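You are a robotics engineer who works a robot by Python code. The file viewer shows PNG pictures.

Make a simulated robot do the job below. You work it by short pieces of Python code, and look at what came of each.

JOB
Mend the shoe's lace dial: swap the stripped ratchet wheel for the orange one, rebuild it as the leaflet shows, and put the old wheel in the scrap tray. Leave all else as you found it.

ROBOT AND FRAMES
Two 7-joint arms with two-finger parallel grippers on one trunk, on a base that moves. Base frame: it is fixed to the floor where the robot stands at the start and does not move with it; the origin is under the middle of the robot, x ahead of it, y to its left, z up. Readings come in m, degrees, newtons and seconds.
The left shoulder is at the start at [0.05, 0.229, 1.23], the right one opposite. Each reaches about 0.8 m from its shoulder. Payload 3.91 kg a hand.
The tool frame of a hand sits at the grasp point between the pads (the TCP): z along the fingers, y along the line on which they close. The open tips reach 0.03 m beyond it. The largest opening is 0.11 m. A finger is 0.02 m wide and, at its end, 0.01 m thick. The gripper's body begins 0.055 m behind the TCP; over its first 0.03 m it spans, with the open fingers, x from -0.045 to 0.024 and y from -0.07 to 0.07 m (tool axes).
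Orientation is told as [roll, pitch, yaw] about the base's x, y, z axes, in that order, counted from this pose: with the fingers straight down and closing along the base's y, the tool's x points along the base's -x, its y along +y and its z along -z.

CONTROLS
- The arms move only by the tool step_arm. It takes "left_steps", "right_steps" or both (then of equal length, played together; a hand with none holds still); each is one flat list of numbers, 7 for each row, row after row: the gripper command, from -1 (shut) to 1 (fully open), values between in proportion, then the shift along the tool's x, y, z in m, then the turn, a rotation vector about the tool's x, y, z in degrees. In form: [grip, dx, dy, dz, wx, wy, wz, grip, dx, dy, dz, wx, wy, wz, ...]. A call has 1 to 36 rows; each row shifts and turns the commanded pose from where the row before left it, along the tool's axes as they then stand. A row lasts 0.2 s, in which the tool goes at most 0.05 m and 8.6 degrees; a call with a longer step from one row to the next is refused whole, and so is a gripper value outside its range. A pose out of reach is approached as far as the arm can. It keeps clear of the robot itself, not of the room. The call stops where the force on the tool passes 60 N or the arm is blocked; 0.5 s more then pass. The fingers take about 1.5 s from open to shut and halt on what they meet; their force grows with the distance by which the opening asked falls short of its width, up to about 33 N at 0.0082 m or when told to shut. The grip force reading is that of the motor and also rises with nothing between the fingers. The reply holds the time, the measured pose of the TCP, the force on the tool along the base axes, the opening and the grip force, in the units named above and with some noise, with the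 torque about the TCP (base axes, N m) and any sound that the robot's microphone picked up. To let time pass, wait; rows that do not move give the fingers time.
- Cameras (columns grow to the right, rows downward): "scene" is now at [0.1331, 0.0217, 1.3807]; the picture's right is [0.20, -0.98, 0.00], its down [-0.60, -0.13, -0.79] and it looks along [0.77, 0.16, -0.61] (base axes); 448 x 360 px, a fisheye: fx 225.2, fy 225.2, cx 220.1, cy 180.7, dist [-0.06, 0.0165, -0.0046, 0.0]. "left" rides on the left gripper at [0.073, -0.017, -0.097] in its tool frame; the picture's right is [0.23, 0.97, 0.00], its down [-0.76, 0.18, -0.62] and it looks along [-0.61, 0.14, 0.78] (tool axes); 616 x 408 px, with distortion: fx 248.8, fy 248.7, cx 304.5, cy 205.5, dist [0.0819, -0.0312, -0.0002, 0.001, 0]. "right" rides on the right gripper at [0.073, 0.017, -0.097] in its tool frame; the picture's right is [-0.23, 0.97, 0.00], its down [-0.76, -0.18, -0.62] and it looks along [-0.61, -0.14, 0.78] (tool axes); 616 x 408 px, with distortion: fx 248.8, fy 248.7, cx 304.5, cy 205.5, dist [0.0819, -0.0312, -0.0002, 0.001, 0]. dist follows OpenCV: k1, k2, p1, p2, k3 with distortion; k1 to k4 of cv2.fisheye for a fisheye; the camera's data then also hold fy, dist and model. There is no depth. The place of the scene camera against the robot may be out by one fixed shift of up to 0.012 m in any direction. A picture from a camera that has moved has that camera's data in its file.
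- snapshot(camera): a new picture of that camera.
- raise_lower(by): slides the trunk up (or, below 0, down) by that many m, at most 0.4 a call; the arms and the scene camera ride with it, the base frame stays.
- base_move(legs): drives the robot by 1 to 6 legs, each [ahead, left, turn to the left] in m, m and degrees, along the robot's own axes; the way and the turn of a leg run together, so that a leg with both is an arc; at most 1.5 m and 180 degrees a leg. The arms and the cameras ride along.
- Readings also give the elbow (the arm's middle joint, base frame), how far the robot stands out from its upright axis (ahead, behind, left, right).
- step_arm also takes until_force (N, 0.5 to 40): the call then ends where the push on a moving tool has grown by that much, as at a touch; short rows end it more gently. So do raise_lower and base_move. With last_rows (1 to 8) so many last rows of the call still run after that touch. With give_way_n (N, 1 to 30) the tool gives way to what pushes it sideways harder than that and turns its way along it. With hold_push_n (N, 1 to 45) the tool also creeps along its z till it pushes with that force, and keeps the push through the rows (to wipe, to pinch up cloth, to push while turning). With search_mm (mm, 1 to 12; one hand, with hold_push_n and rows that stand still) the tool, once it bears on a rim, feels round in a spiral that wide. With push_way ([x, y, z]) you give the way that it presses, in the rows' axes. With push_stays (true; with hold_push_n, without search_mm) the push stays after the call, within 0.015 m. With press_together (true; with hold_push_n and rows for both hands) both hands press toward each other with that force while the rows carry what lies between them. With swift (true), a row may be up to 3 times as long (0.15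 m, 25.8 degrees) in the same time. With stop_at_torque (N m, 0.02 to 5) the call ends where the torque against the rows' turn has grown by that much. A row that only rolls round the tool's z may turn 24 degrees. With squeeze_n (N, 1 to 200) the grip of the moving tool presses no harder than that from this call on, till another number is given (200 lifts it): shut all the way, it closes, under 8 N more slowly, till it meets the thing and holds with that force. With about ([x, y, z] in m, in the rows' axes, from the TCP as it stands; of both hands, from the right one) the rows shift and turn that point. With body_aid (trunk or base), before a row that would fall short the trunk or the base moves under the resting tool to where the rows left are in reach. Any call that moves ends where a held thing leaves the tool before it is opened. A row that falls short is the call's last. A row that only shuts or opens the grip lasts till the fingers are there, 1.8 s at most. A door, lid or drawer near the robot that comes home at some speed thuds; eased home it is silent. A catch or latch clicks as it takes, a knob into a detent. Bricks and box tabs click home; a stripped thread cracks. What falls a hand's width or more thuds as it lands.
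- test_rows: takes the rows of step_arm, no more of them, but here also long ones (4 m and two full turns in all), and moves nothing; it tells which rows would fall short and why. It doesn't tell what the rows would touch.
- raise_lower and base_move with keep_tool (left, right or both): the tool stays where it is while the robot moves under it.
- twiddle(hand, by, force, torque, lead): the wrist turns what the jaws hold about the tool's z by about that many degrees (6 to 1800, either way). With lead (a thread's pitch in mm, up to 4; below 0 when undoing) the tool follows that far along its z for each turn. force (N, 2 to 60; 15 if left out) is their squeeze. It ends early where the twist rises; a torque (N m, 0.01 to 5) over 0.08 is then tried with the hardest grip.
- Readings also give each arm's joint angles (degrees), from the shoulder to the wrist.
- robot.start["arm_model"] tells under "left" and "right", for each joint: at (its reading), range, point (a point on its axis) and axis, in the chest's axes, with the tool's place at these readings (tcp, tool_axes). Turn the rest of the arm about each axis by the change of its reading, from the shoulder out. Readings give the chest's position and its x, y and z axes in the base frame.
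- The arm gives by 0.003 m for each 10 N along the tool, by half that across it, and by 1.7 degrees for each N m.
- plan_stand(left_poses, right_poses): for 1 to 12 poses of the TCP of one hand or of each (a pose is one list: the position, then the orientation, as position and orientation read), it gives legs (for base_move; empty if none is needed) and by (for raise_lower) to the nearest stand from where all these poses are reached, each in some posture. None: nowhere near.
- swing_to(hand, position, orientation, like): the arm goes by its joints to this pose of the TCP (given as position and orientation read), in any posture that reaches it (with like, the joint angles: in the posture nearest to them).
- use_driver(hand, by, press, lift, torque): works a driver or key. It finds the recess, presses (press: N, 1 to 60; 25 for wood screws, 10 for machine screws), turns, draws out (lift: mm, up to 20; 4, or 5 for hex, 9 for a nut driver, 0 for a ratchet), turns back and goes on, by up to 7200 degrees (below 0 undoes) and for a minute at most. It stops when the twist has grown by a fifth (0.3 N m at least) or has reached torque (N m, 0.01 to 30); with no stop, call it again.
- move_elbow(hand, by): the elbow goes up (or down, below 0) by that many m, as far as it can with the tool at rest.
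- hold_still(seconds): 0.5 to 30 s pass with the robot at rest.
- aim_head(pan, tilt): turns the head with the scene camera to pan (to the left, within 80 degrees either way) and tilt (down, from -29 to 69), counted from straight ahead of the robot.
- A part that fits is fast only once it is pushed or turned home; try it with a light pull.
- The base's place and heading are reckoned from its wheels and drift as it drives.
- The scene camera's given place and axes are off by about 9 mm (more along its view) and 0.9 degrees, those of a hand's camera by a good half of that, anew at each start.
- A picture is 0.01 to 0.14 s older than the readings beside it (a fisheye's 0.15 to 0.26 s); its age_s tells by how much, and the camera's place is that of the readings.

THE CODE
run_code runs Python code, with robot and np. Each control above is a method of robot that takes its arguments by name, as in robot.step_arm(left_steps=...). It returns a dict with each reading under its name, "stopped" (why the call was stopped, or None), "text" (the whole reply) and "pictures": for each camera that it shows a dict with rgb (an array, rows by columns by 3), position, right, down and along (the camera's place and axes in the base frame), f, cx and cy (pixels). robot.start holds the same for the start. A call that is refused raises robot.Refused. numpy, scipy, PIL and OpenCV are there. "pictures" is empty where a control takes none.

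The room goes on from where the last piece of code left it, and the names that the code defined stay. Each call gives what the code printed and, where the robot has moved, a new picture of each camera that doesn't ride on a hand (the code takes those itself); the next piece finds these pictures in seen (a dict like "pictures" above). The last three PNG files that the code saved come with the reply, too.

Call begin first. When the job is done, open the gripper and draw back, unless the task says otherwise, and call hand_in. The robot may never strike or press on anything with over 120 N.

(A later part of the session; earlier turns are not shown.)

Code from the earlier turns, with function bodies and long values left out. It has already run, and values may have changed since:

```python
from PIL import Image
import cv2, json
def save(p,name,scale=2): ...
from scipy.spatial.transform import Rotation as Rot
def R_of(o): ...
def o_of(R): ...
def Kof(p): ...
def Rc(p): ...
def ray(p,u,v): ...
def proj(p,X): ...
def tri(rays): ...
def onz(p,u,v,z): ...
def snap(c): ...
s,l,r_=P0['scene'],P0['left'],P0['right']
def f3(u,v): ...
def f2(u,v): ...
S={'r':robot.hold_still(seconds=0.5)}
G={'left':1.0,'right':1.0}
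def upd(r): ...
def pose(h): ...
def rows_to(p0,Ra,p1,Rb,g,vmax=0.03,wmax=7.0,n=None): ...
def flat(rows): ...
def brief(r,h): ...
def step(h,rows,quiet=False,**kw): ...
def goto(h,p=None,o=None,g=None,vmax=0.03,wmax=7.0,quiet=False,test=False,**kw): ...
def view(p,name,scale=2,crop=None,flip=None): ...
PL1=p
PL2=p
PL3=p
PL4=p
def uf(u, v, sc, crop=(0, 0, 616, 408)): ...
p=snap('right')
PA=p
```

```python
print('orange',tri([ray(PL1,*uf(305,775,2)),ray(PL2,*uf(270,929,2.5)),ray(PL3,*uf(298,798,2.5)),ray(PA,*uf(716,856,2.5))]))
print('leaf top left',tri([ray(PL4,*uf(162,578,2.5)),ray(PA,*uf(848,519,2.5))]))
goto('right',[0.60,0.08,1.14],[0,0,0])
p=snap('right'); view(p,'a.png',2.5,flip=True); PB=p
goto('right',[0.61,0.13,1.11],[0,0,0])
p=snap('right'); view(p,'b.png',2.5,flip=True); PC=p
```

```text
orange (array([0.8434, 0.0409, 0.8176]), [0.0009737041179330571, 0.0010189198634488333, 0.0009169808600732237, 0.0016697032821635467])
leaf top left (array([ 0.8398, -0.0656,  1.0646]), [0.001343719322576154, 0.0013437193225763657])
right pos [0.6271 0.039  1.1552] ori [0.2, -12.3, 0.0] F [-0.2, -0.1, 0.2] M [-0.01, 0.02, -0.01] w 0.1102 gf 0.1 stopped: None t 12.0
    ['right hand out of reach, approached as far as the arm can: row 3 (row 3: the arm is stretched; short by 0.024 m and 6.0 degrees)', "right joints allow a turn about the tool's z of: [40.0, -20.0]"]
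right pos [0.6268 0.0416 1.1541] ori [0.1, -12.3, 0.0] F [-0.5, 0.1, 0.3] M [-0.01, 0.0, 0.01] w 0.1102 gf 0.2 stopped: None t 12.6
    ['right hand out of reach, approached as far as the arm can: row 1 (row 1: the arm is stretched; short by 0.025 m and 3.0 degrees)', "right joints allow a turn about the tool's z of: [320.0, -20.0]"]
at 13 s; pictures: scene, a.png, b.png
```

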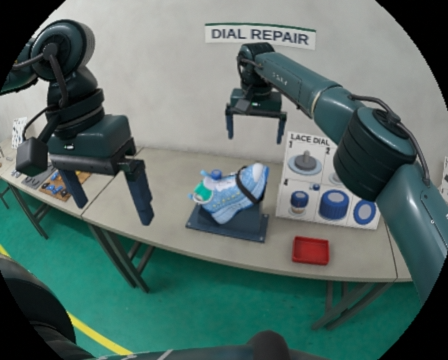

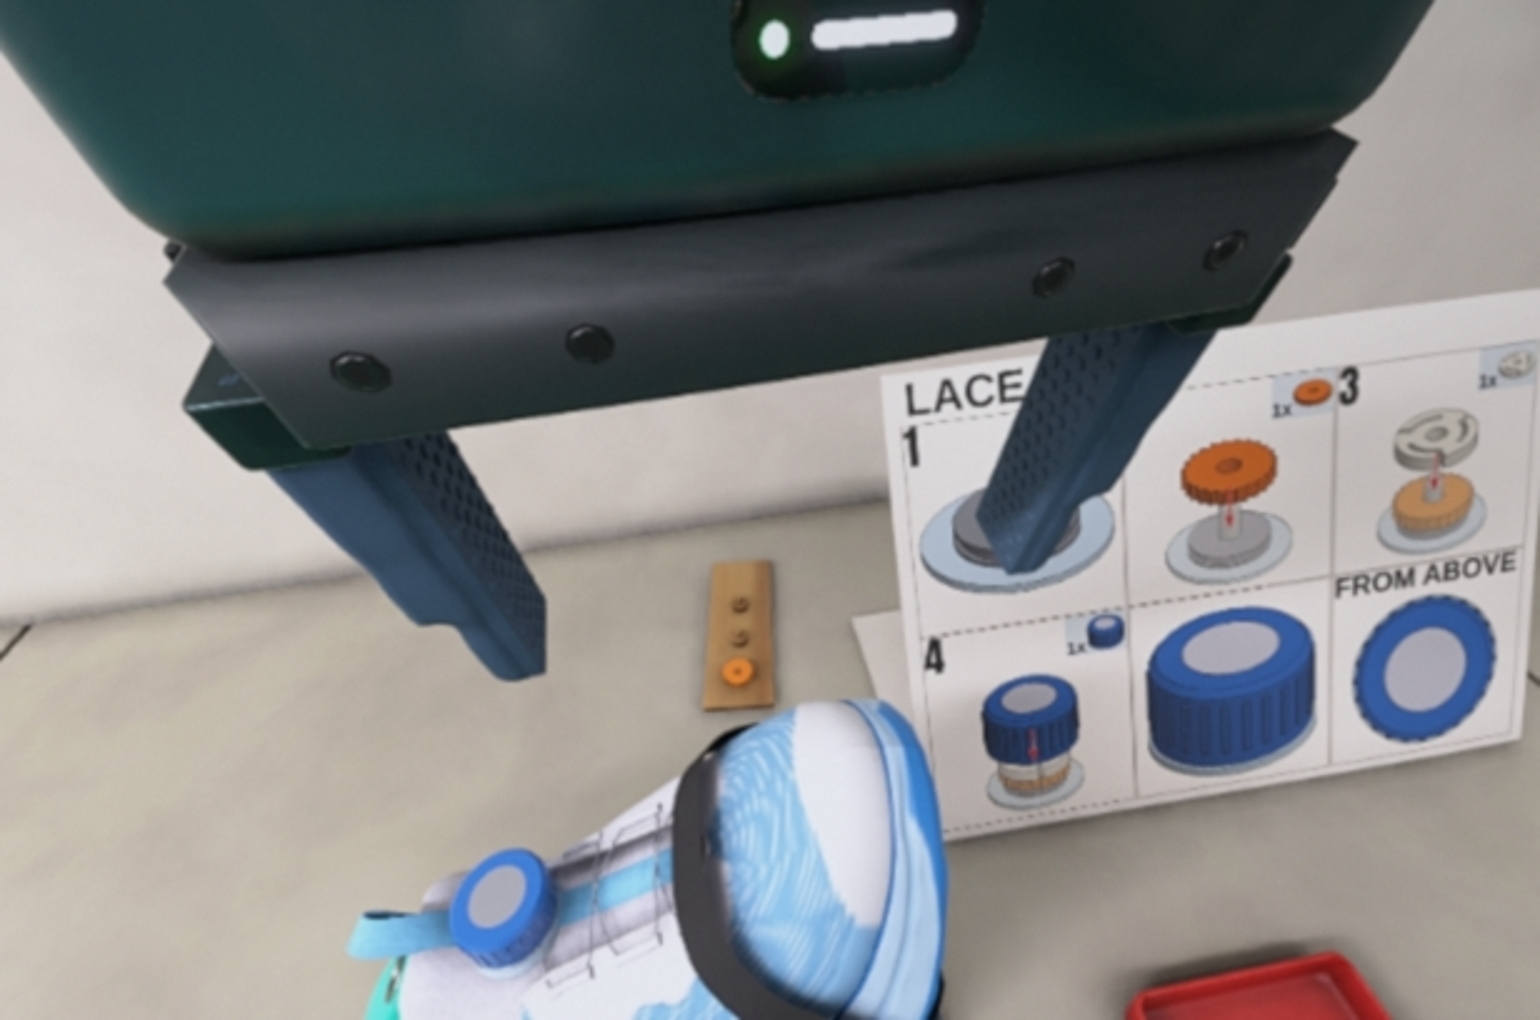

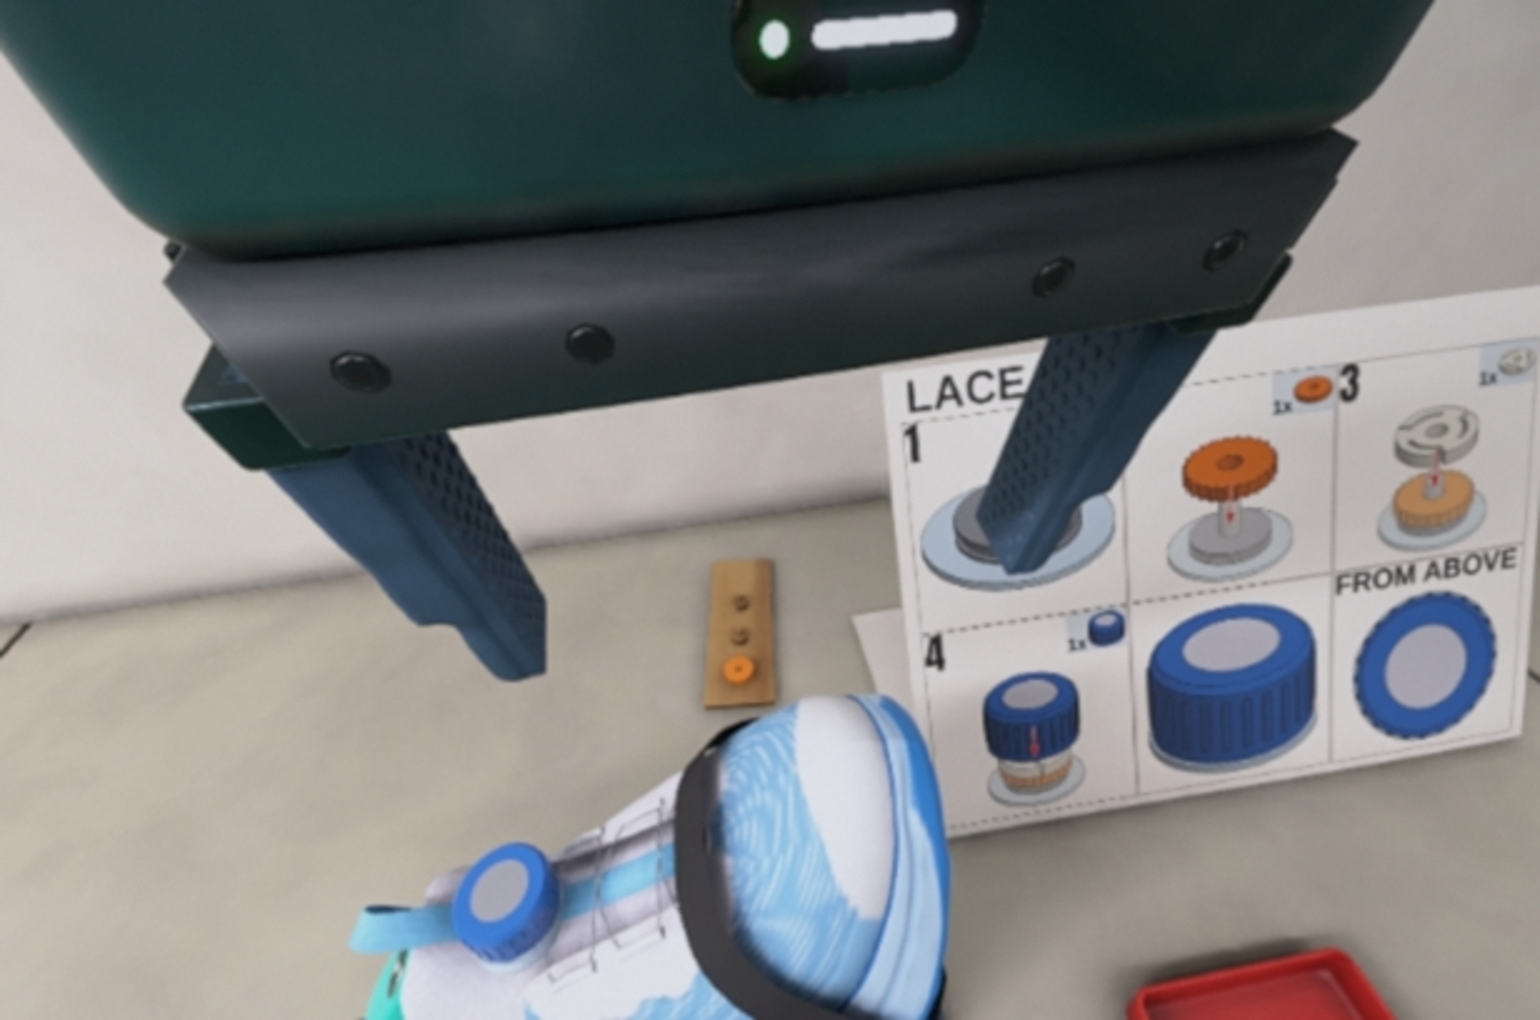

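```python
goto('right',[0.55,-0.1,1.17],[0,-12,0])
goto('right',[0.42,-0.2,1.12],[0,0,0])
goto('right',[0.36,-0.2,1.08],[0,30,0],test=True)
print(S['r']['stands out'])
print(robot.plan_stand(left_poses=[[0.63,0.136,1.04,0,0,0],[0.63,0.136,1.12,0,0,0],[0.84,0.04,0.845,0,0,0],[0.91,0.03,0.845,0,0,0],[0.91,0.03,1.0,0,0,0],[0.54,-0.18,0.86,0,0,0]]))
print(robot.plan_stand(right_poses=[[0.63,0.136,1.04,0,0,0],[0.63,0.136,1.12,0,0,0],[0.84,0.04,0.845,0,0,0],[0.91,0.03,0.845,0,0,0],[0.91,0.03,1.0,0,0,0],[0.54,-0.18,0.86,0,0,0]]))
```

```text
right pos [ 0.5515 -0.1022  1.1696] ori [-0.1, -11.9, 0.0] F [0.7, -0.5, 0.6] M [-0.01, 0.02, 0.01] w 0.1102 gf 0.0 stopped: None t 14.5
    ["right joints allow a turn about the tool's z of: [300.0, -40.0]"]
right pos [ 0.4183 -0.1978  1.1213] ori [0.3, -0.1, 0.1] F [0.2, 0.3, 0.0] M [0.0, 0.01, 0.01] w 0.1102 gf 0.1 stopped: None t 16.2
    ["right joints allow a turn about the tool's z of: [290.0, -50.0]"]
every row is in reach
[0.463, 0.295, 0.521, 0.516]
{'stopped': None, 'text': 'legs: [[0.225, 0.0, 0.0], [0.0, 0.0, -60.0]]\nby: -0.2', 'legs': [[0.225, 0.0, 0.0], [0.0, 0.0, -60.0]], 'by': -0.2, 'pictures': {}}
{'stopped': None, 'text': 'legs: [[0.3, 0.3, 0.0], [0.0, 0.0, 30.0]]\nby: -0.2', 'legs': [[0.3, 0.3, 0.0], [0.0, 0.0, 30.0]], 'by': -0.2, 'pictures': {}}
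at 16 s; pictures: scene
```

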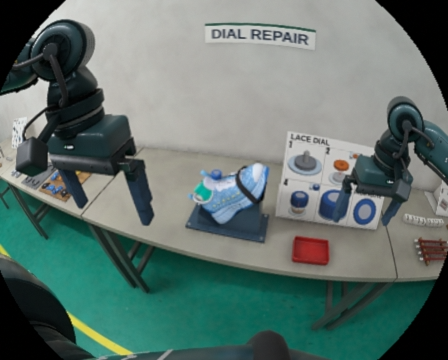

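```python
goto('right',[0.40,-0.2,1.08],[0,50,0],test=True)
goto('right',[0.40,-0.2,1.08],[0,50,0])
p=snap('right'); view(p,'a.png',2,flip=True); PD=p
r=upd(robot.aim_head(pan=0,tilt=69)); 
p=snap('scene'); view(p,'b.png',3); PE=p
```

```text
every row is in reach
right pos [ 0.4006 -0.2016  1.0798] ori [-0.4, 50.5, -0.4] F [-1.1, 0.8, -0.4] M [-0.01, 0.02, 0.02] w 0.1102 gf 0.0 stopped: None t 18.2
    ["right joints allow a turn about the tool's z of: [320.0, -40.0]"]
at 20 s; pictures: scene, a.png, b.png
```

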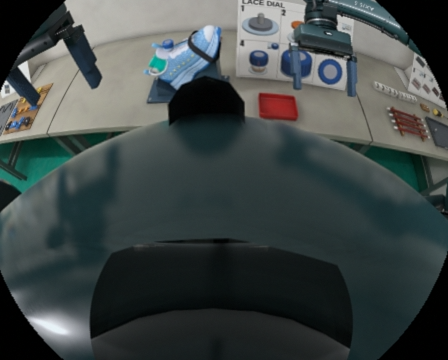

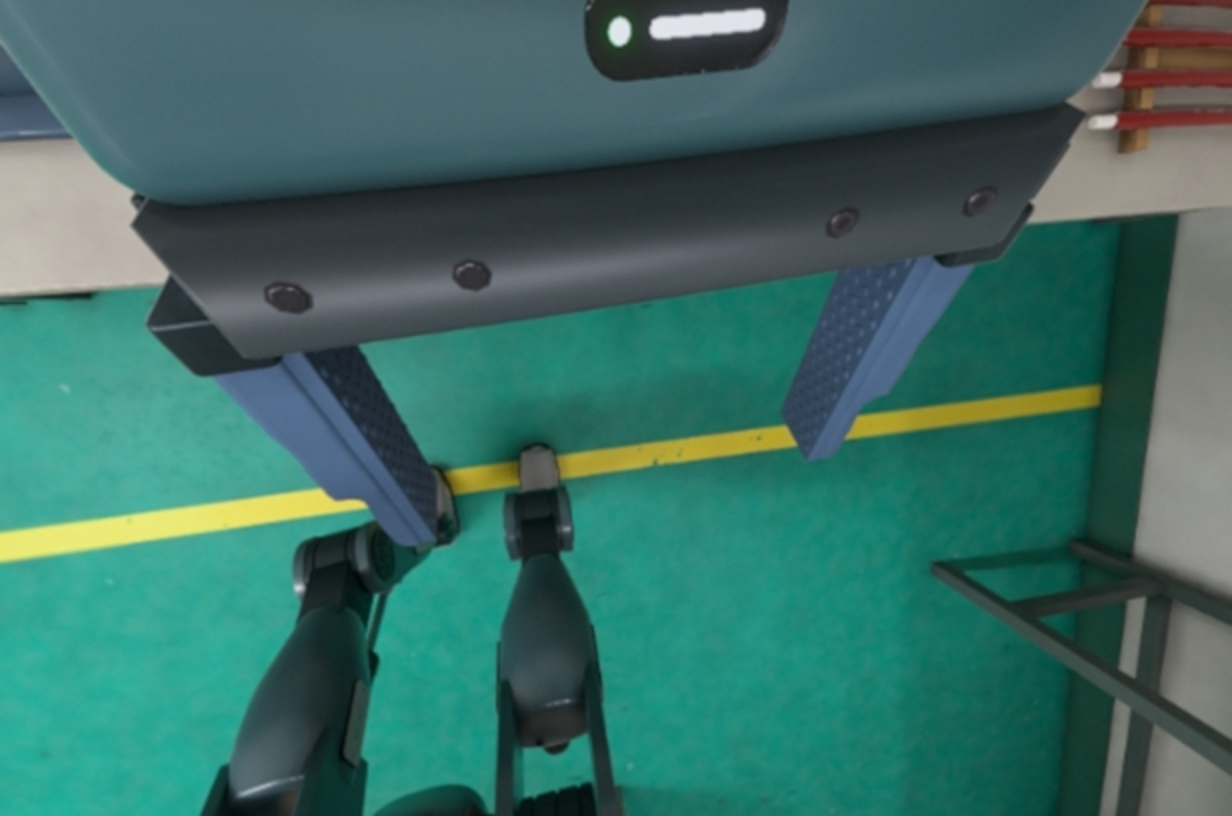

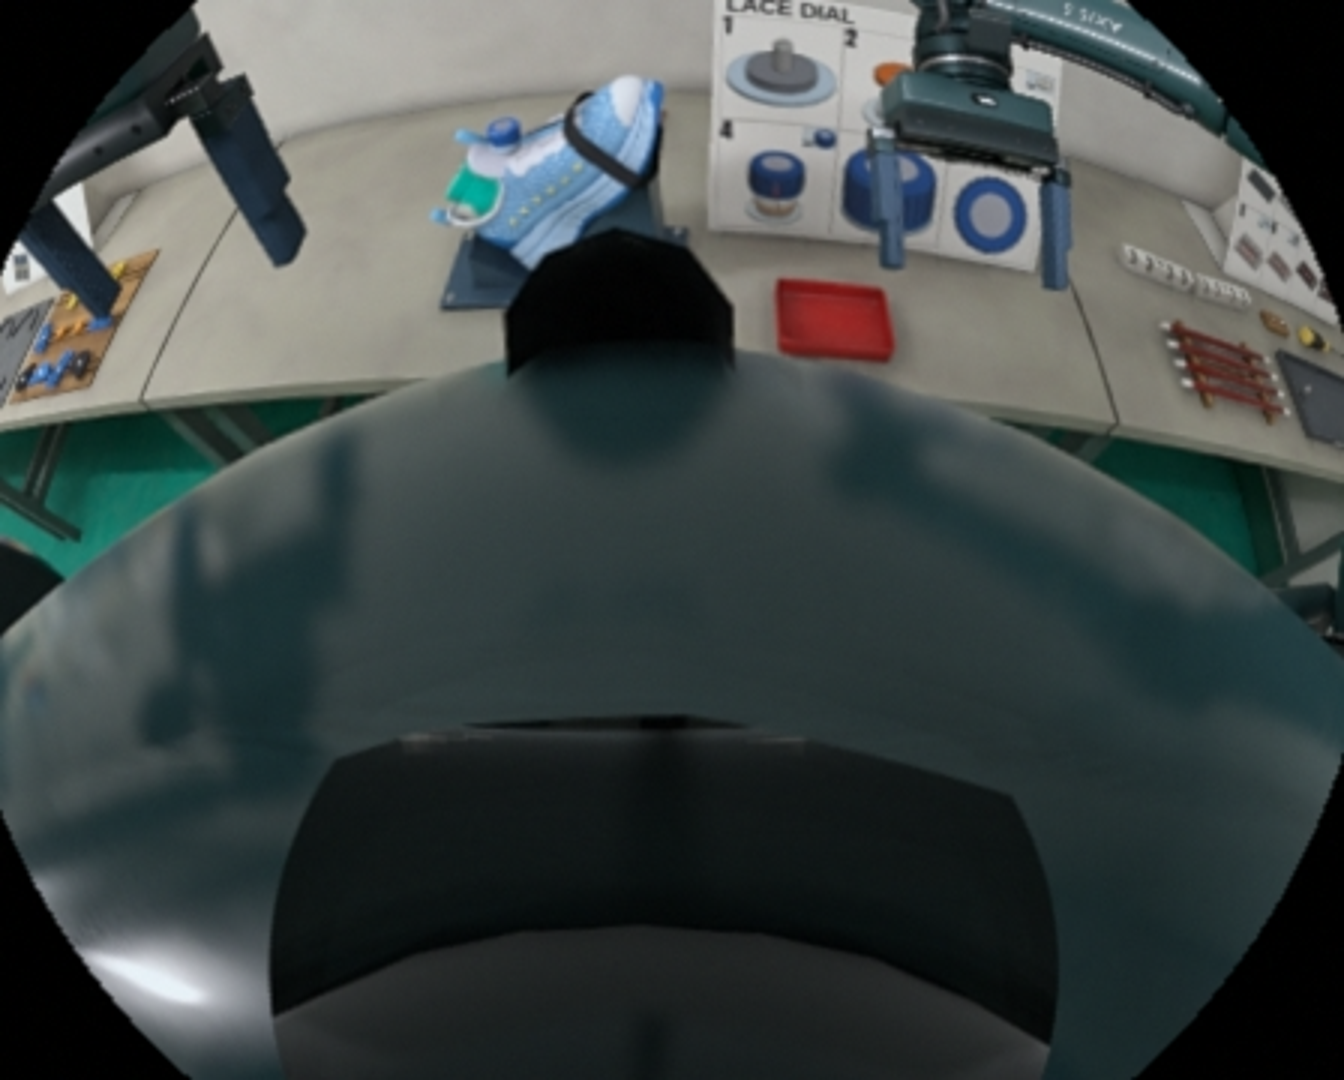

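```python
r=upd(robot.aim_head(pan=5,tilt=38))
goto('right',[0.36,-0.3,1.05],[0,80,-30],test=True)
goto('right',[0.36,-0.3,1.05],[40,60,0],test=True)
goto('right',[0.30,-0.35,1.05],[50,30,0],test=True)
goto('right',[0.20,-0.42,1.0],[60,0,0],test=True)
```

```text
right hand would fall short: row 6 (row 6: joint 3, 6 at its end (1 is at the shoulder); short by 0.01 m and 4.0 degrees; the last pose is in reach with the trunk moved by 0.05 m; with body_aid the robot looks for a place from which the rows are in reach)
every row is in reach
every row is in reach
right hand would fall short: row 10, 11 (row 10: joint 6, 7 at its end (1 is at the shoulder); short by 0.003 m and 1.0 degrees; another posture of the arm reaches the last pose; with body_aid the robot looks for a place from which the rows are in reach)
at 21 s; pictures: scene
```

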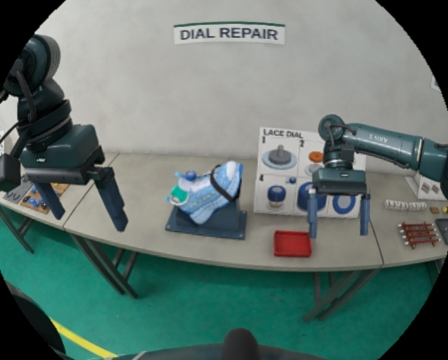

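```python
goto('right',[0.30,-0.35,1.05],[50,30,0])
p=snap('right'); view(p,'a.png',2,flip=True); PD2=p
print(S['r']['chest position'],S['r']['stands out'])
```

```text
right pos [ 0.2998 -0.3483  1.0477] ori [50.3, 29.9, -0.1] F [0.8, 0.6, -0.8] M [-0.03, -0.02, 0.0] w 0.1102 gf 0.0 stopped: None t 22.9
    ["right joints allow a turn about the tool's z of: [330.0, -10.0]"]
[0.0006, 0.0004, 1.2317] [0.405, 0.295, 0.521, 0.591]
at 23 s; pictures: scene, a.png
```

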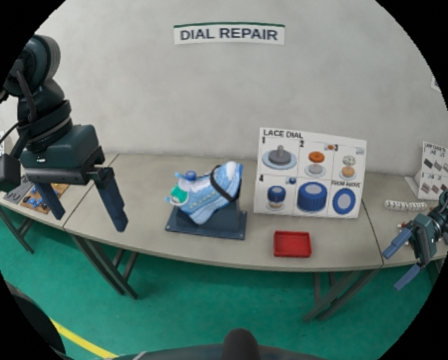

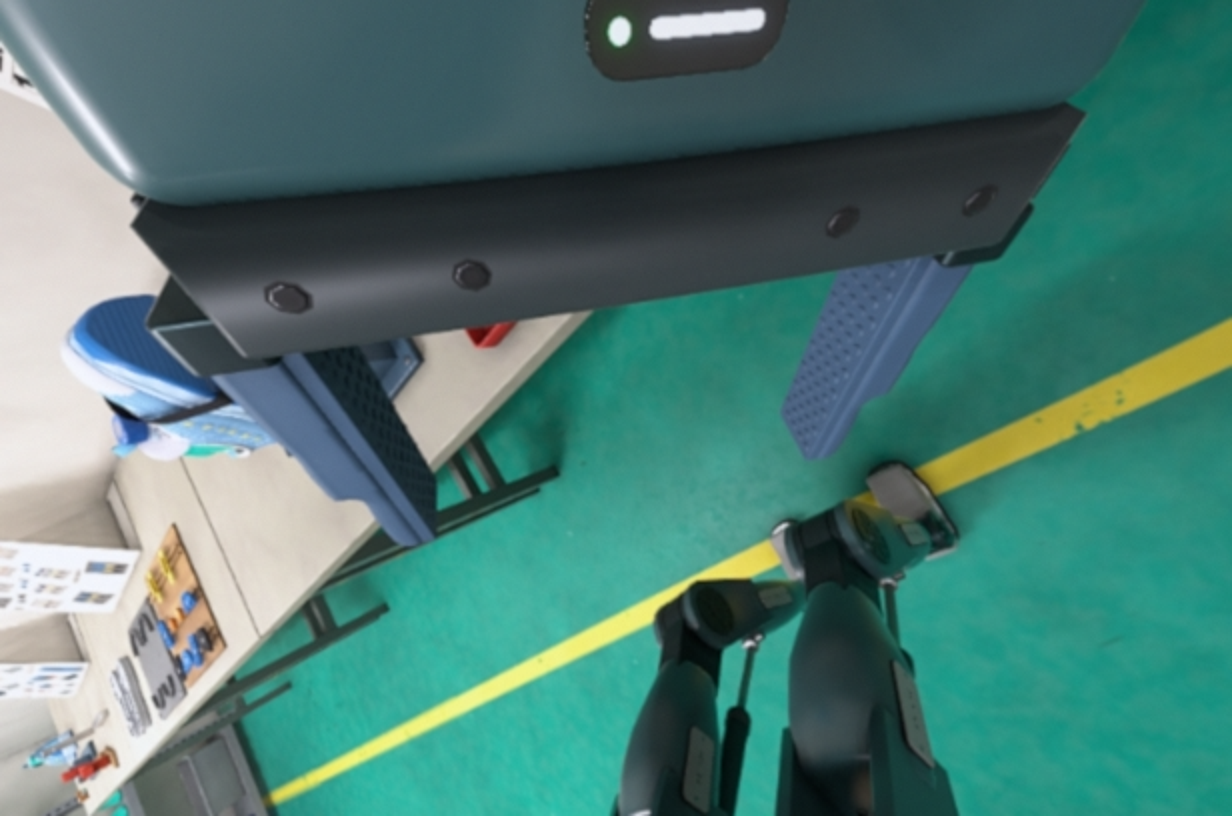

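```python
p0,Ra=pose('right')
for a in [25,40]:
    Rb=Ra@Rot.from_rotvec([0,np.radians(a),0]).as_matrix()
    print(o_of(Rb), Rb[:,2])
    goto('right',p0+[-0.0,0,0.1],Rb,test=True)
```

```text
[66.4149 43.2991 26.4375] [-0.6537  0.6985 -0.2912]
every row is in reach
[81.1567 47.5447 47.0104] [-0.8001  0.5908 -0.1038]
right hand would fall short: row 5, 6 (row 5: joint 3, 6 at its end (1 is at the shoulder); short by 0.007 m and 3.0 degrees; no clear posture reaches the last pose from here; it does with the base 0.1 m ahead and 0.0 to the left; it does with the tool turned by [1.0, -2.0, -15.0] degrees about the base axes; with body_aid the robot looks for a place from which the rows are in reach)
at 23 s; pictures: scene
```

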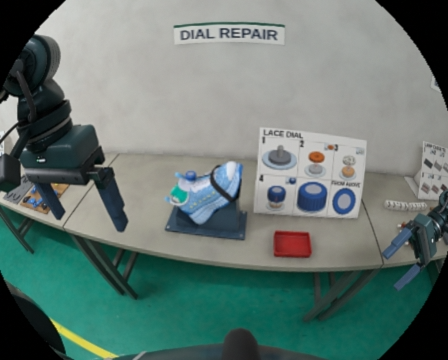

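```python
Rb=Ra@Rot.from_rotvec([0,np.radians(25),0]).as_matrix()
goto('right',p0+[0,0,0.1],Rb)
p=snap('right'); PD3=p
def overlay(p,name,lines,scale=2,flip=True,crop=None):
    img=np.asarray(p['rgb']).astype(np.uint8)
    if crop is None: crop=(0,0,img.shape[1],img.shape[0])
    img=img[crop[1]:crop[3],crop[0]:crop[2]]
    img=cv2.resize(img,None,fx=scale,fy=scale,interpolation=cv2.INTER_CUBIC)
    for pts,col in lines:
        q=(proj(p,pts)-[crop[0],crop[1]]+.5)*scale-.5
        if len(q)==1: cv2.circle(img,tuple(int(round(x)) for x in q[0]),2,col,-1)
        else: cv2.polylines(img,[np.round(q*16).astype(np.int32)],False,col,1,cv2.LINE_AA,4)
    if flip: img=img[::-1,::-1]
    Image.fromarray(np.ascontiguousarray(img)).save(name)
L=[]
for x,col in [(0.1,(255,0,0)),(0.15,(255,255,0)),(0.2,(255,0,255))]:
    L.append(([[x,0,z] for z in np.linspace(0.3,1.1,20)],col))
for z in [0.4,0.6,0.8,0.9,1.0]:
    L.append(([[x,0,z] for x in np.linspace(0.0,0.25,6)],(255,255,255)))
overlay(p,'a.png',L)
```

```text
right pos [ 0.2989 -0.3494  1.1501] ori [66.4, 43.5, 26.9] F [0.3, -0.2, -1.0] M [0.0, -0.03, -0.01] w 0.1102 gf 0.0 stopped: None t 24.6
    ["right joints allow a turn about the tool's z of: [330.0, -10.0]"]
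at 25 s; pictures: scene, a.png
```

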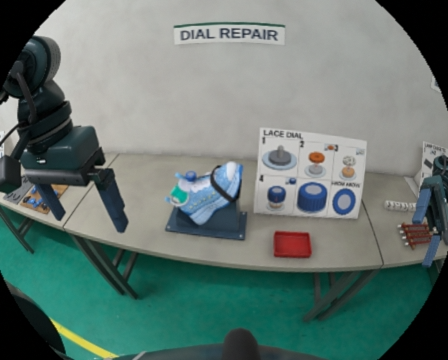

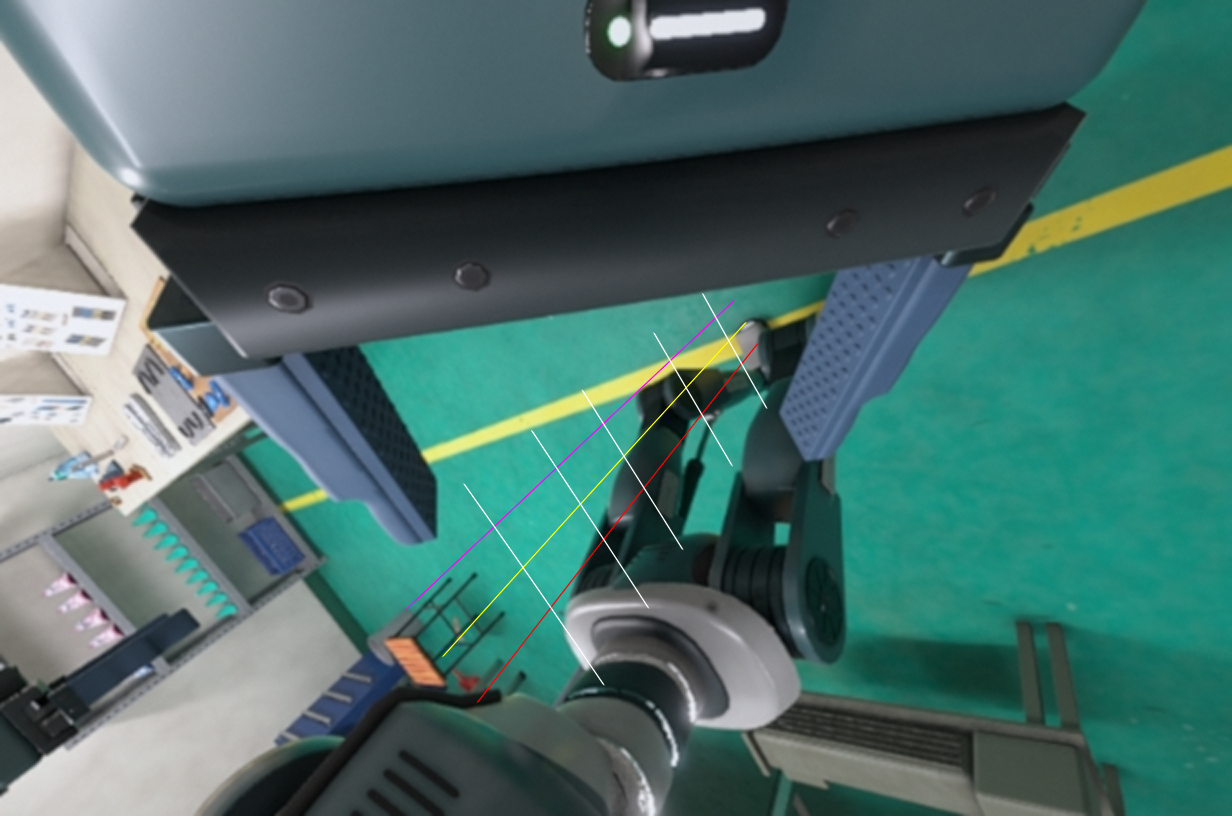

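```python
goto('right',[0.30,-0.3,1.18],[30,15,0])
goto('right',[0.30,-0.26,1.2],[0,0,0])
for uv in [(245,648),(560,765),(800,815),(1192,833)]:
    print('edge',onz(s,*f3(*uv),0.805))
for uv in [(0,317),(400,243),(800,180),(1231,108)]:
    print('edge r',onz(r_,*f2(*uv),0.805))
print('dial top',tri([ray(PB,*uf(497,895,2.5)),ray(s,*f3(650,516)),ray(PD2,*uf(113,430,2))]))
print('toe',tri([ray(PB,*uf(850,760,2.5)),ray(s,*f3(778,497)),ray(PD2,*uf(66,345,2))]))
print(S['r']['right_joint angles'],S['r']['right_elbow'],S['r']['stands out'])
```

```text
right pos [ 0.3011 -0.2985  1.1792] ori [29.8, 15.0, -0.5] F [-0.3, 0.0, 0.5] M [0.0, 0.02, 0.01] w 0.1102 gf 0.1 stopped: None t 26.4
    ["right joints allow a turn about the tool's z of: [310.0, -30.0]"]
right pos [ 0.3004 -0.2601  1.2008] ori [-0.4, 0.0, 0.0] F [-0.4, -0.4, -0.3] M [-0.02, 0.01, -0.02] w 0.1102 gf 0.1 stopped: None t 27.8
    ["right joints allow a turn about the tool's z of: [300.0, -50.0]"]
edge [0.5204 0.6739 0.805 ]
edge [0.4795 0.1991 0.805 ]
edge [ 0.4672 -0.0455  0.805 ]
edge [ 0.4539 -0.5324  0.805 ]
edge r [ 0.4234 -0.6788  0.805 ]
edge r [ 0.4391 -0.2991  0.805 ]
edge r [0.4662 0.0268 0.805 ]
edge r [0.4903 0.319  0.805 ]
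dial top (array([0.635 , 0.1397, 1.0084]), [0.00154514317843414, 0.004438156944149559, 0.005816425588427695])
toe (array([0.6351, 0.0211, 1.0443]), [0.002579969279200974, 0.006027758081788579, 0.0040013545429884185])
[134.6, 68.3, -104.1, 129.4, -59.9, 101.1, -117.9] [0.1468, -0.5099, 1.3248] [0.346, 0.295, 0.522, 0.573]
at 28 s; pictures: scene
```

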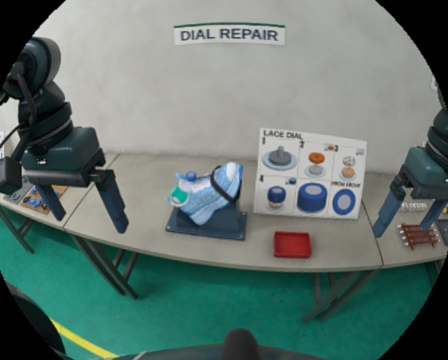

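```python
r=upd(robot.base_move(legs=[[0.2,0,0],[0,0,-12]])); print(r['text'])
```

```text
clock: 30.4
left_position: [0.5185, 0.1459, 1.2125]
left_orientation: [0.1, 0.1, -11.8]
left_contact_force: [-0.6, 0.3, 0.1]
left_moment: [0.03, 0.01, -0.04]
left_grip_width: 0.1101
left_gripper_force: 0.1
left_joint angles: [-12.7, 131.9, 42.5, 130.9, -44.1, 79.8, -122.7]
left_elbow: [0.3976, 0.4175, 1.4428]
right_position: [0.437, -0.3164, 1.2006]
right_orientation: [0.0, 0.1, -11.7]
right_contact_force: [0.4, -0.4, -0.1]
right_moment: [0.0, -0.01, -0.03]
right_grip_width: 0.1102
right_gripper_force: 0.0
right_joint angles: [134.6, 68.4, -104.1, 129.4, -59.8, 101.1, -118.0]
right_elbow: [0.2371, -0.5311, 1.3248]
trunk travel left (down, up): [-0.454, 0.049]
robot x, y, heading: [0.1909, -0.0029, -11.6]
stands out: [0.347, 0.295, 0.521, 0.574]
chest position: [0.1961, -0.0014, 1.2342]
chest axes: [[0.9791, -0.2036, -0.0001], [0.2036, 0.9791, 0.0002], [0.0, -0.0002, 1.0]]
head pan, tilt: [5.0, 38.0]
at 30 s; pictures: scene
```

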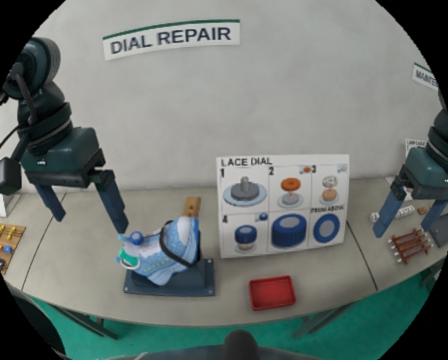

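```python
r=upd(robot.base_move(legs=[[0.073,0.015,0]])); print(r['text'])
def test_path(h,wps):
    p,R=pose(h); rows=[]
    for q,o in wps:
        q=np.array(q,float);Rb=R_of(o)
        rows+=rows_to(p,R,q,Rb,G[h],0.1,30); p,R=q,Rb
    print(len(rows),robot.test_rows(**{h+'_steps':flat(rows)})['text'])
test_path('left',[([0.635,0.14,1.12],[0,0,0]),([0.635,0.14,1.02],[0,0,0]),([0.635,0.14,1.12],[0,0,0]),([0.84,0.1,1.1],[0,0,0]),([0.843,0.04,0.84],[0,0,0]),([0.88,0.04,0.84],[0,0,0])])
test_path('left',[([0.635,0.14,1.12],[0,0,0]),([0.54,-0.18,1.12],[0,0,-45]),([0.54,-0.18,0.85],[0,0,-45])])
test_path('right',[([0.6,-0.1,1.15],[0,0,0]),([0.635,0.14,1.12],[0,0,0]),([0.635,0.14,1.02],[0,0,0])])
test_path('right',[([0.6,-0.1,1.15],[0,0,45]),([0.635,0.14,1.12],[0,0,90]),([0.635,0.14,1.02],[0,0,90])])
```

```text
clock: 31.7
left_position: [0.591, 0.1449, 1.2139]
left_orientation: [0.1, 0.1, -11.9]
left_contact_force: [0.4, -0.7, 0.5]
left_moment: [-0.02, 0.01, -0.03]
left_grip_width: 0.1101
left_gripper_force: 0.0
left_joint angles: [-12.7, 131.9, 42.5, 130.9, -44.1, 79.7, -122.7]
left_elbow: [0.4728, 0.4196, 1.4438]
right_position: [0.5109, -0.3155, 1.2006]
right_orientation: [0.0, 0.2, -11.8]
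right_contact_force: [0.5, -0.4, -0.6]
right_moment: [0.01, 0.02, 0.01]
right_grip_width: 0.1102
right_gripper_force: 0.0
right_joint angles: [134.5, 68.4, -104.1, 129.4, -59.8, 101.1, -118.0]
right_elbow: [0.3085, -0.5291, 1.3247]
trunk travel left (down, up): [-0.454, 0.049]
robot x, y, heading: [0.2711, 0.0018, -12.0]
stands out: [0.348, 0.295, 0.522, 0.574]
chest position: [0.27, -0.0, 1.2342]
chest axes: [[0.9787, -0.2053, -0.0008], [0.2053, 0.9787, -0.0001], [0.0008, -0.0001, 1.0]]
head pan, tilt: [5.0, 38.0]
13 left hand would fall short: row 10, 11, 12, 13 (row 10: joint 1, 2 at its end (1 is at the shoulder); short by 0.064 m and 0.0 degrees; another posture of the arm reaches the last pose; with body_aid the robot looks for a place from which the rows are in reach)
9 left hand would fall short: row 4, 5, 6, 7, 8, 9 (row 4: joint 1, 2 at its end (1 is at the shoulder); short by 0.038 m and 5.0 degrees; another posture of the arm reaches the last pose; with body_aid the robot looks for a place from which the rows are in reach)
8 right hand would fall short: row 5, 6, 7, 8 (row 5: the arm would meet the other arm; short by 0.007 m and 0.0 degrees; no clear posture reaches the last pose from here; it does with the base 0.0 m ahead and 0.1 to the left; it does with the tool turned by [11.0, 11.0, 0.0] degrees about the base axes; with body_aid the robot looks for a place from which the rows are in reach)
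8 right hand would fall short: row 5, 6, 7, 8 (row 5: the arm would meet the other arm; short by 0.008 m and 1.0 degrees; no clear posture reaches the last pose from here; it does with the base 0.0 m ahead and 0.1 to the left; it does with the tool turned by [11.0, 11.0, 0.0] degrees about the base axes; with body_aid the robot looks for a place from which the rows are in reach)
at 32 s; pictures: scene
```

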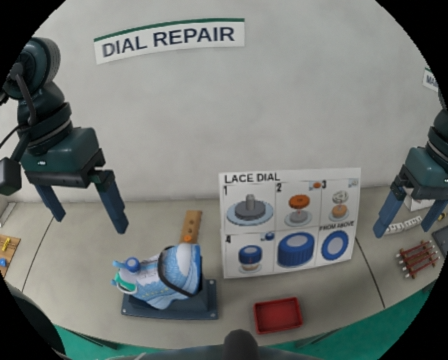

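```python
goto('left',[0.62,0.22,1.22],[0,0,-12])
try:
    r=upd(robot.swing_to(hand='left',position=[0.66,0.2,1.2],orientation=[0,0,0],like=[115,55,-95,120,-70,100,-115])); brief(r,'left')
    print(r['left_joint angles'],r['left_elbow'])
except robot.Refused as e: print(e)
test_path('left',[([0.635,0.14,1.12],[0,0,0]),([0.635,0.14,1.02],[0,0,0]),([0.635,0.14,1.12],[0,0,0]),([0.84,0.1,1.1],[0,0,0]),([0.843,0.04,0.84],[0,0,0]),([0.88,0.04,0.84],[0,0,0])])
test_path('left',[([0.635,0.14,1.12],[0,0,0]),([0.54,-0.18,1.12],[0,0,-45]),([0.54,-0.18,0.85],[0,0,-45])])
```

```text
left pos [0.6202 0.2206 1.218 ] ori [-0.2, 0.0, -11.8] F [0.6, 0.6, 1.2] M [-0.04, -0.04, 0.01] w 0.1101 gf 0.0 stopped: None t 32.8
    ["left joints allow a turn about the tool's z of: [40.0, -320.0]"]
left pos [0.6608 0.2004 1.2012] ori [0.1, -0.1, 0.3] F [0.7, 0.3, 0.4] M [0.0, 0.06, -0.04] w 0.1101 gf 0.1 stopped: None t 37.6
[120.1, 67.1, -91.9, 121.1, -66.1, 105.6, -110.8] [0.5431, 0.4615, 1.3009]
13 every row is in reach
9 every row is in reach
at 38 s; pictures: scene
```

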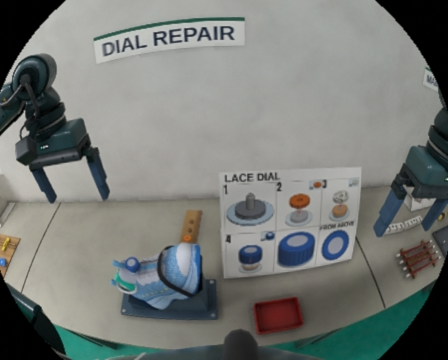

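```python
def settle(t=0.5):
    return upd(robot.hold_still(seconds=t))
def shot(h):
    r=robot.snapshot(camera=h); p=dict(r['pictures'][h]); 
    return p
r=robot.snapshot(camera='left'); print(r.keys())
goto('left',[0.635,0.14,1.12],[0,0,0])
p=shot('left'); view(p,'a.png',2.5,flip=True)
goto('left',[0.635,0.14,1.075],[0,0,0])
p2=shot('left'); view(p2,'b.png',2.5,flip=True)
for i in range(5):
    r=settle(); print(r['left_position'],r['left_orientation'],r['left_joint angles'],r['chest position'])
```

```text
dict_keys(['stopped', 'text', 'taken', 'pictures'])
left pos [0.6359 0.1408 1.1176] ori [-0.2, 0.1, -0.3] F [-0.1, -0.2, 0.9] M [-0.02, -0.01, -0.02] w 0.1101 gf 0.0 stopped: None t 38.9
    ["left joints allow a turn about the tool's z of: [70.0, -270.0]"]
left pos [0.6327 0.1413 1.0763] ori [-0.3, 0.1, -0.3] F [-0.2, 0.4, -0.9] M [0.0, -0.03, 0.01] w 0.1101 gf 0.1 stopped: None t 39.7
    ["left joints allow a turn about the tool's z of: [70.0, -270.0]"]
[0.6328, 0.1409, 1.0767] [-0.3, 0.1, -0.3] [107.3, 60.7, -101.8, 133.1, -81.5, 86.5, -97.2] [0.2704, 0.0005, 1.2341]
[0.6329, 0.1409, 1.0768] [-0.3, 0.1, -0.3] [107.3, 60.7, -101.8, 133.1, -81.5, 86.5, -97.2] [0.2704, 0.0005, 1.2341]
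[0.6329, 0.1409, 1.0768] [-0.3, 0.1, -0.3] [107.3, 60.7, -101.8, 133.1, -81.5, 86.5, -97.2] [0.2704, 0.0005, 1.2341]
[0.6329, 0.1409, 1.0767] [-0.3, 0.1, -0.3] [107.3, 60.7, -101.8, 133.1, -81.5, 86.5, -97.2] [0.2704, 0.0005, 1.2341]
[0.6329, 0.1409, 1.0767] [-0.3, 0.1, -0.3] [107.3, 60.7, -101.8, 133.1, -81.5, 86.5, -97.2] [0.2704, 0.0005, 1.2341]
at 42 s; pictures: scene, a.png, b.png
```

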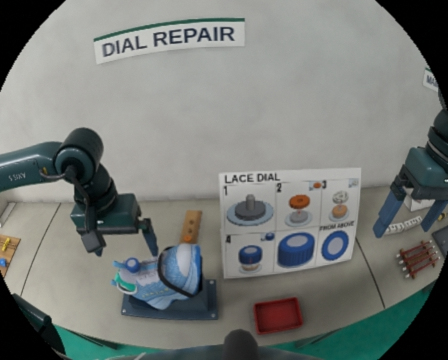

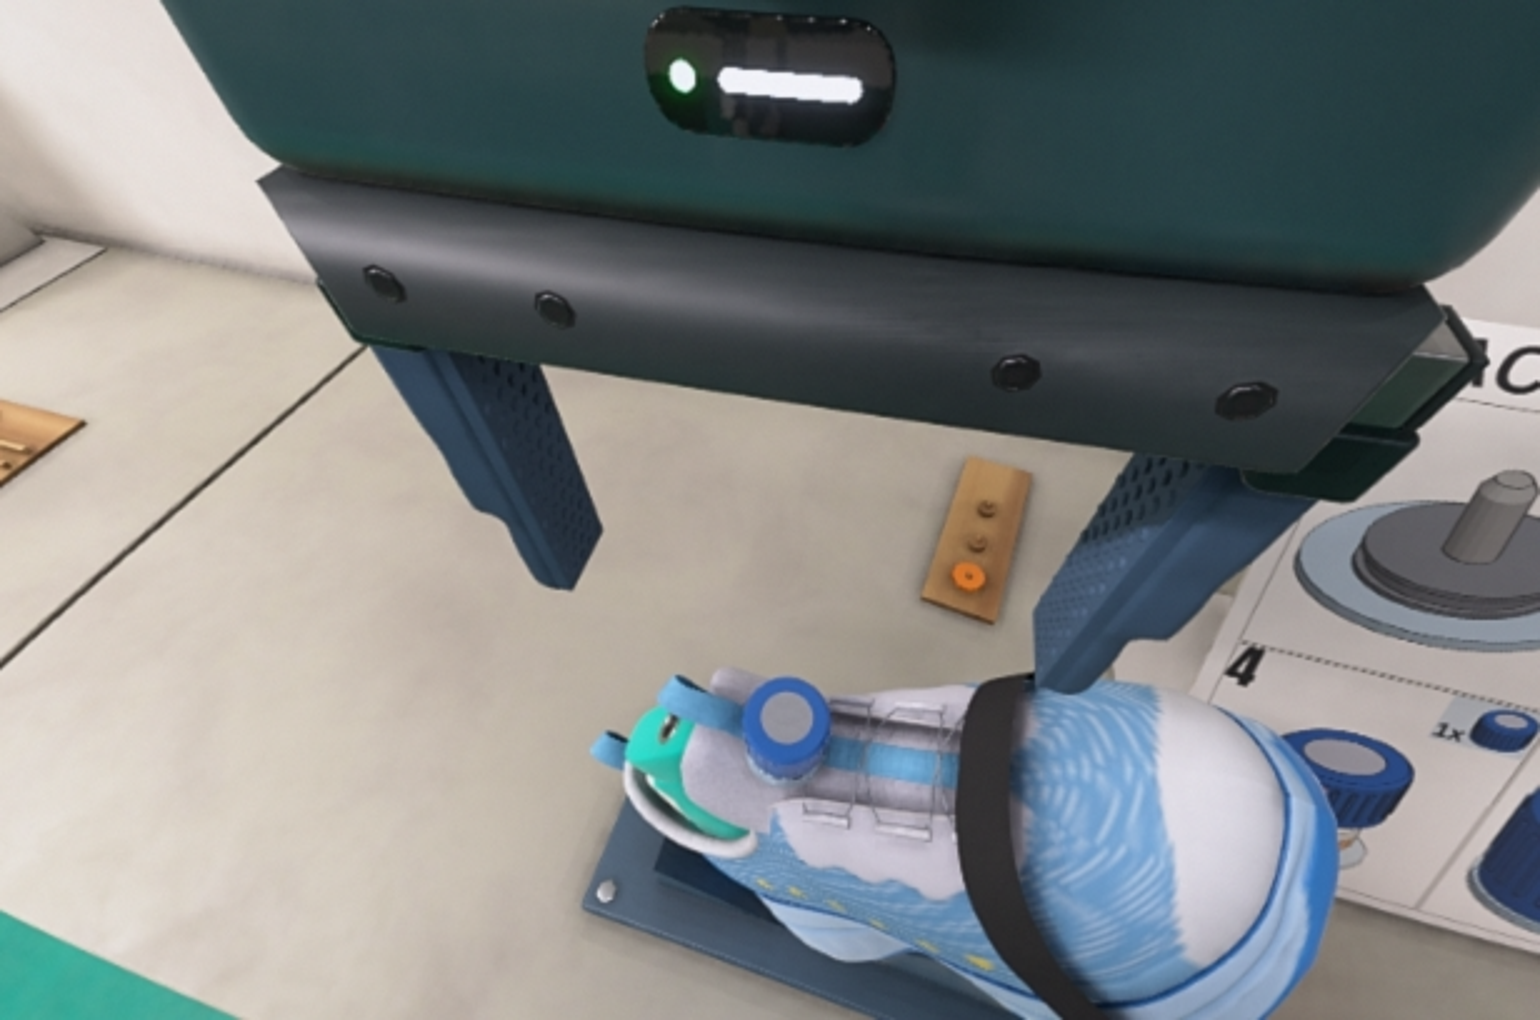

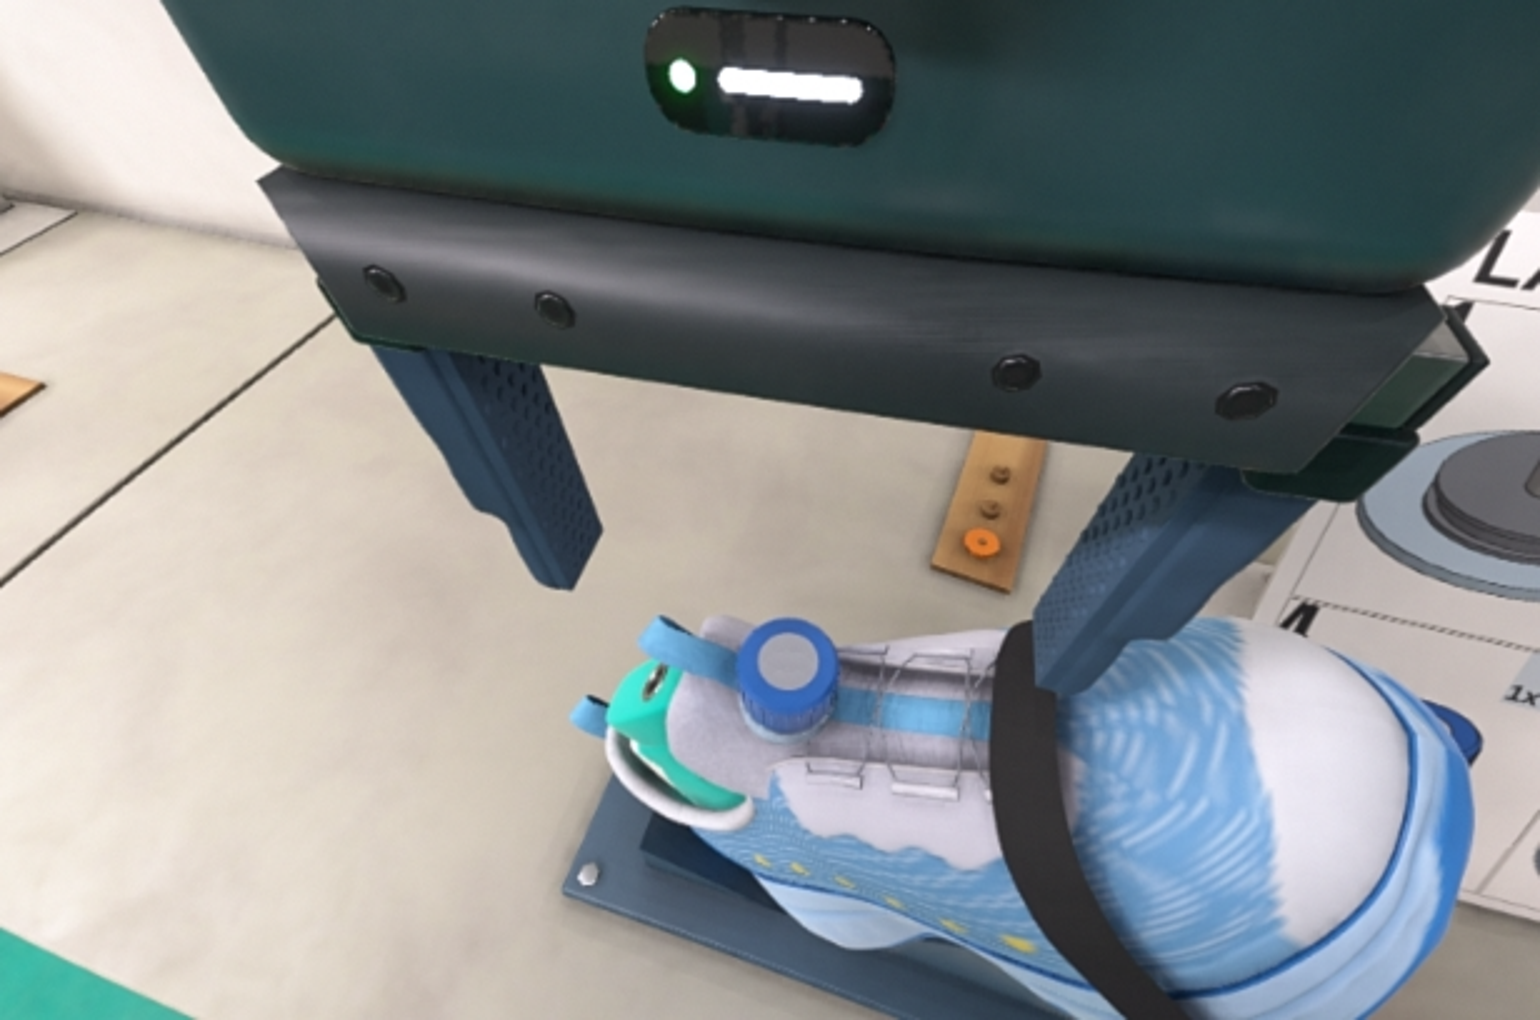

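```python
CAL={'left':[],'right':[]}
def rec(h):
    r=settle(0.5); p=shot(h); p['tcp']=np.array(r[h+'_position']); p['R']=R_of(r[h+'_orientation']); p['w']=r[h+'_grip_width']; return p
CAL['left'].append(rec('left'))
D0=np.array([0.635,0.14,1.008])
def look_pose(D,o,dist,off=(0,0)):
    R=R_of(o); return D-R@np.array([off[0],off[1],dist])
plan=[([0,0,-50],0.085,(0,0)),([0,-20,-30],0.10,(0,0)),([0,-25,0],0.11,(0.02,0)),([0,0,0],0.15,(0,0.03)),([0,0,45],0.085,(0,0)),([0,0,90],0.08,(0,0)),([0,-20,90],0.11,(0,0)),([15,0,90],0.12,(0.03,0)),([0,0,135],0.085,(0,0)),([0,0,180],0.085,(0,0))]
for o,d,off in plan:
    q=look_pose(D0,o,d,off)
    p0,Ra=pose('left')
    t=robot.test_rows(left_steps=flat(rows_to(p0,Ra,q,R_of(o),1,0.05,8)))['text']
    if 'every row' not in t: print(o,t); continue
    goto('left',q,o,quiet=True); 
    CAL['left'].append(rec('left')); print(o,S['r']['left_position'],S['r']['left_orientation'],S['r']['left_contact_force'],S['r']['left_elbow'])
def sheet(ps,name,cols=3,sc=0.8,flip=True):
    ims=[cv2.resize(np.ascontiguousarray(np.asarray(p['rgb']).astype(np.uint8)[::-1,::-1] if flip else p['rgb']),None,fx=sc,fy=sc,interpolation=cv2.INTER_AREA) for p in ps]
    while len(ims)%cols: ims.append(np.zeros_like(ims[0]))
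    Image.fromarray(np.vstack([np.hstack(ims[i:i+cols]) for i in range(0,len(ims),cols)])).save(name)
sheet(CAL['left'],'a.png')
```

```text
[0, 0, -50] [0.6352, 0.1388, 1.0927] [0.4, 0.1, -49.8] [1.0, -0.3, -0.5] [0.5828, 0.432, 1.2848]
[0, -20, -30] left hand would fall short: row 3, 4 (row 3: joint 4 at its end (1 is at the shoulder); short by 0.005 m and 4.0 degrees; the last pose is in reach with the trunk moved by -0.1 m; with body_aid the robot looks for a place from which the rows are in reach)
[0, -25, 0] left hand would fall short: row 5, 6, 7 (row 5: joint 4 at its end (1 is at the shoulder); short by 0.007 m and 8.0 degrees; the last pose is in reach with the trunk moved by -0.1 m; with body_aid the robot looks for a place from which the rows are in reach)
[0, 0, 0] [0.6364, 0.108, 1.1577] [0.2, -0.1, 0.2] [0.1, -0.2, 0.5] [0.5919, 0.403, 1.3199]
[0, 0, 45] [0.6334, 0.1414, 1.094] [-0.2, 0.3, 45.0] [0.7, 0.6, -0.5] [0.5737, 0.4361, 1.2945]
[0, 0, 90] [0.6352, 0.1379, 1.0861] [0.0, -0.3, 90.0] [-0.5, 0.4, -0.7] [0.5779, 0.4313, 1.2967]
[0, -20, 90] [0.6364, 0.1048, 1.1122] [-0.1, -19.9, 90.1] [-0.1, -0.3, -0.6] [0.6294, 0.3364, 1.3405]
[15, 0, 90] [0.664, 0.1691, 1.1258] [15.1, 0.1, 89.9] [-0.9, -0.7, -0.2] [0.5767, 0.4354, 1.2935]
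[0, 0, 135] [0.6353, 0.1405, 1.0901] [-0.2, 0.0, 135.2] [0.8, 0.2, -0.2] [0.5736, 0.4325, 1.304]
[0, 0, 180] [0.636, 0.1393, 1.0934] [0.0, 0.0, 179.9] [0.6, -0.2, -0.1] [0.5756, 0.4327, 1.3083]
at 60 s; pictures: scene, a.png
```

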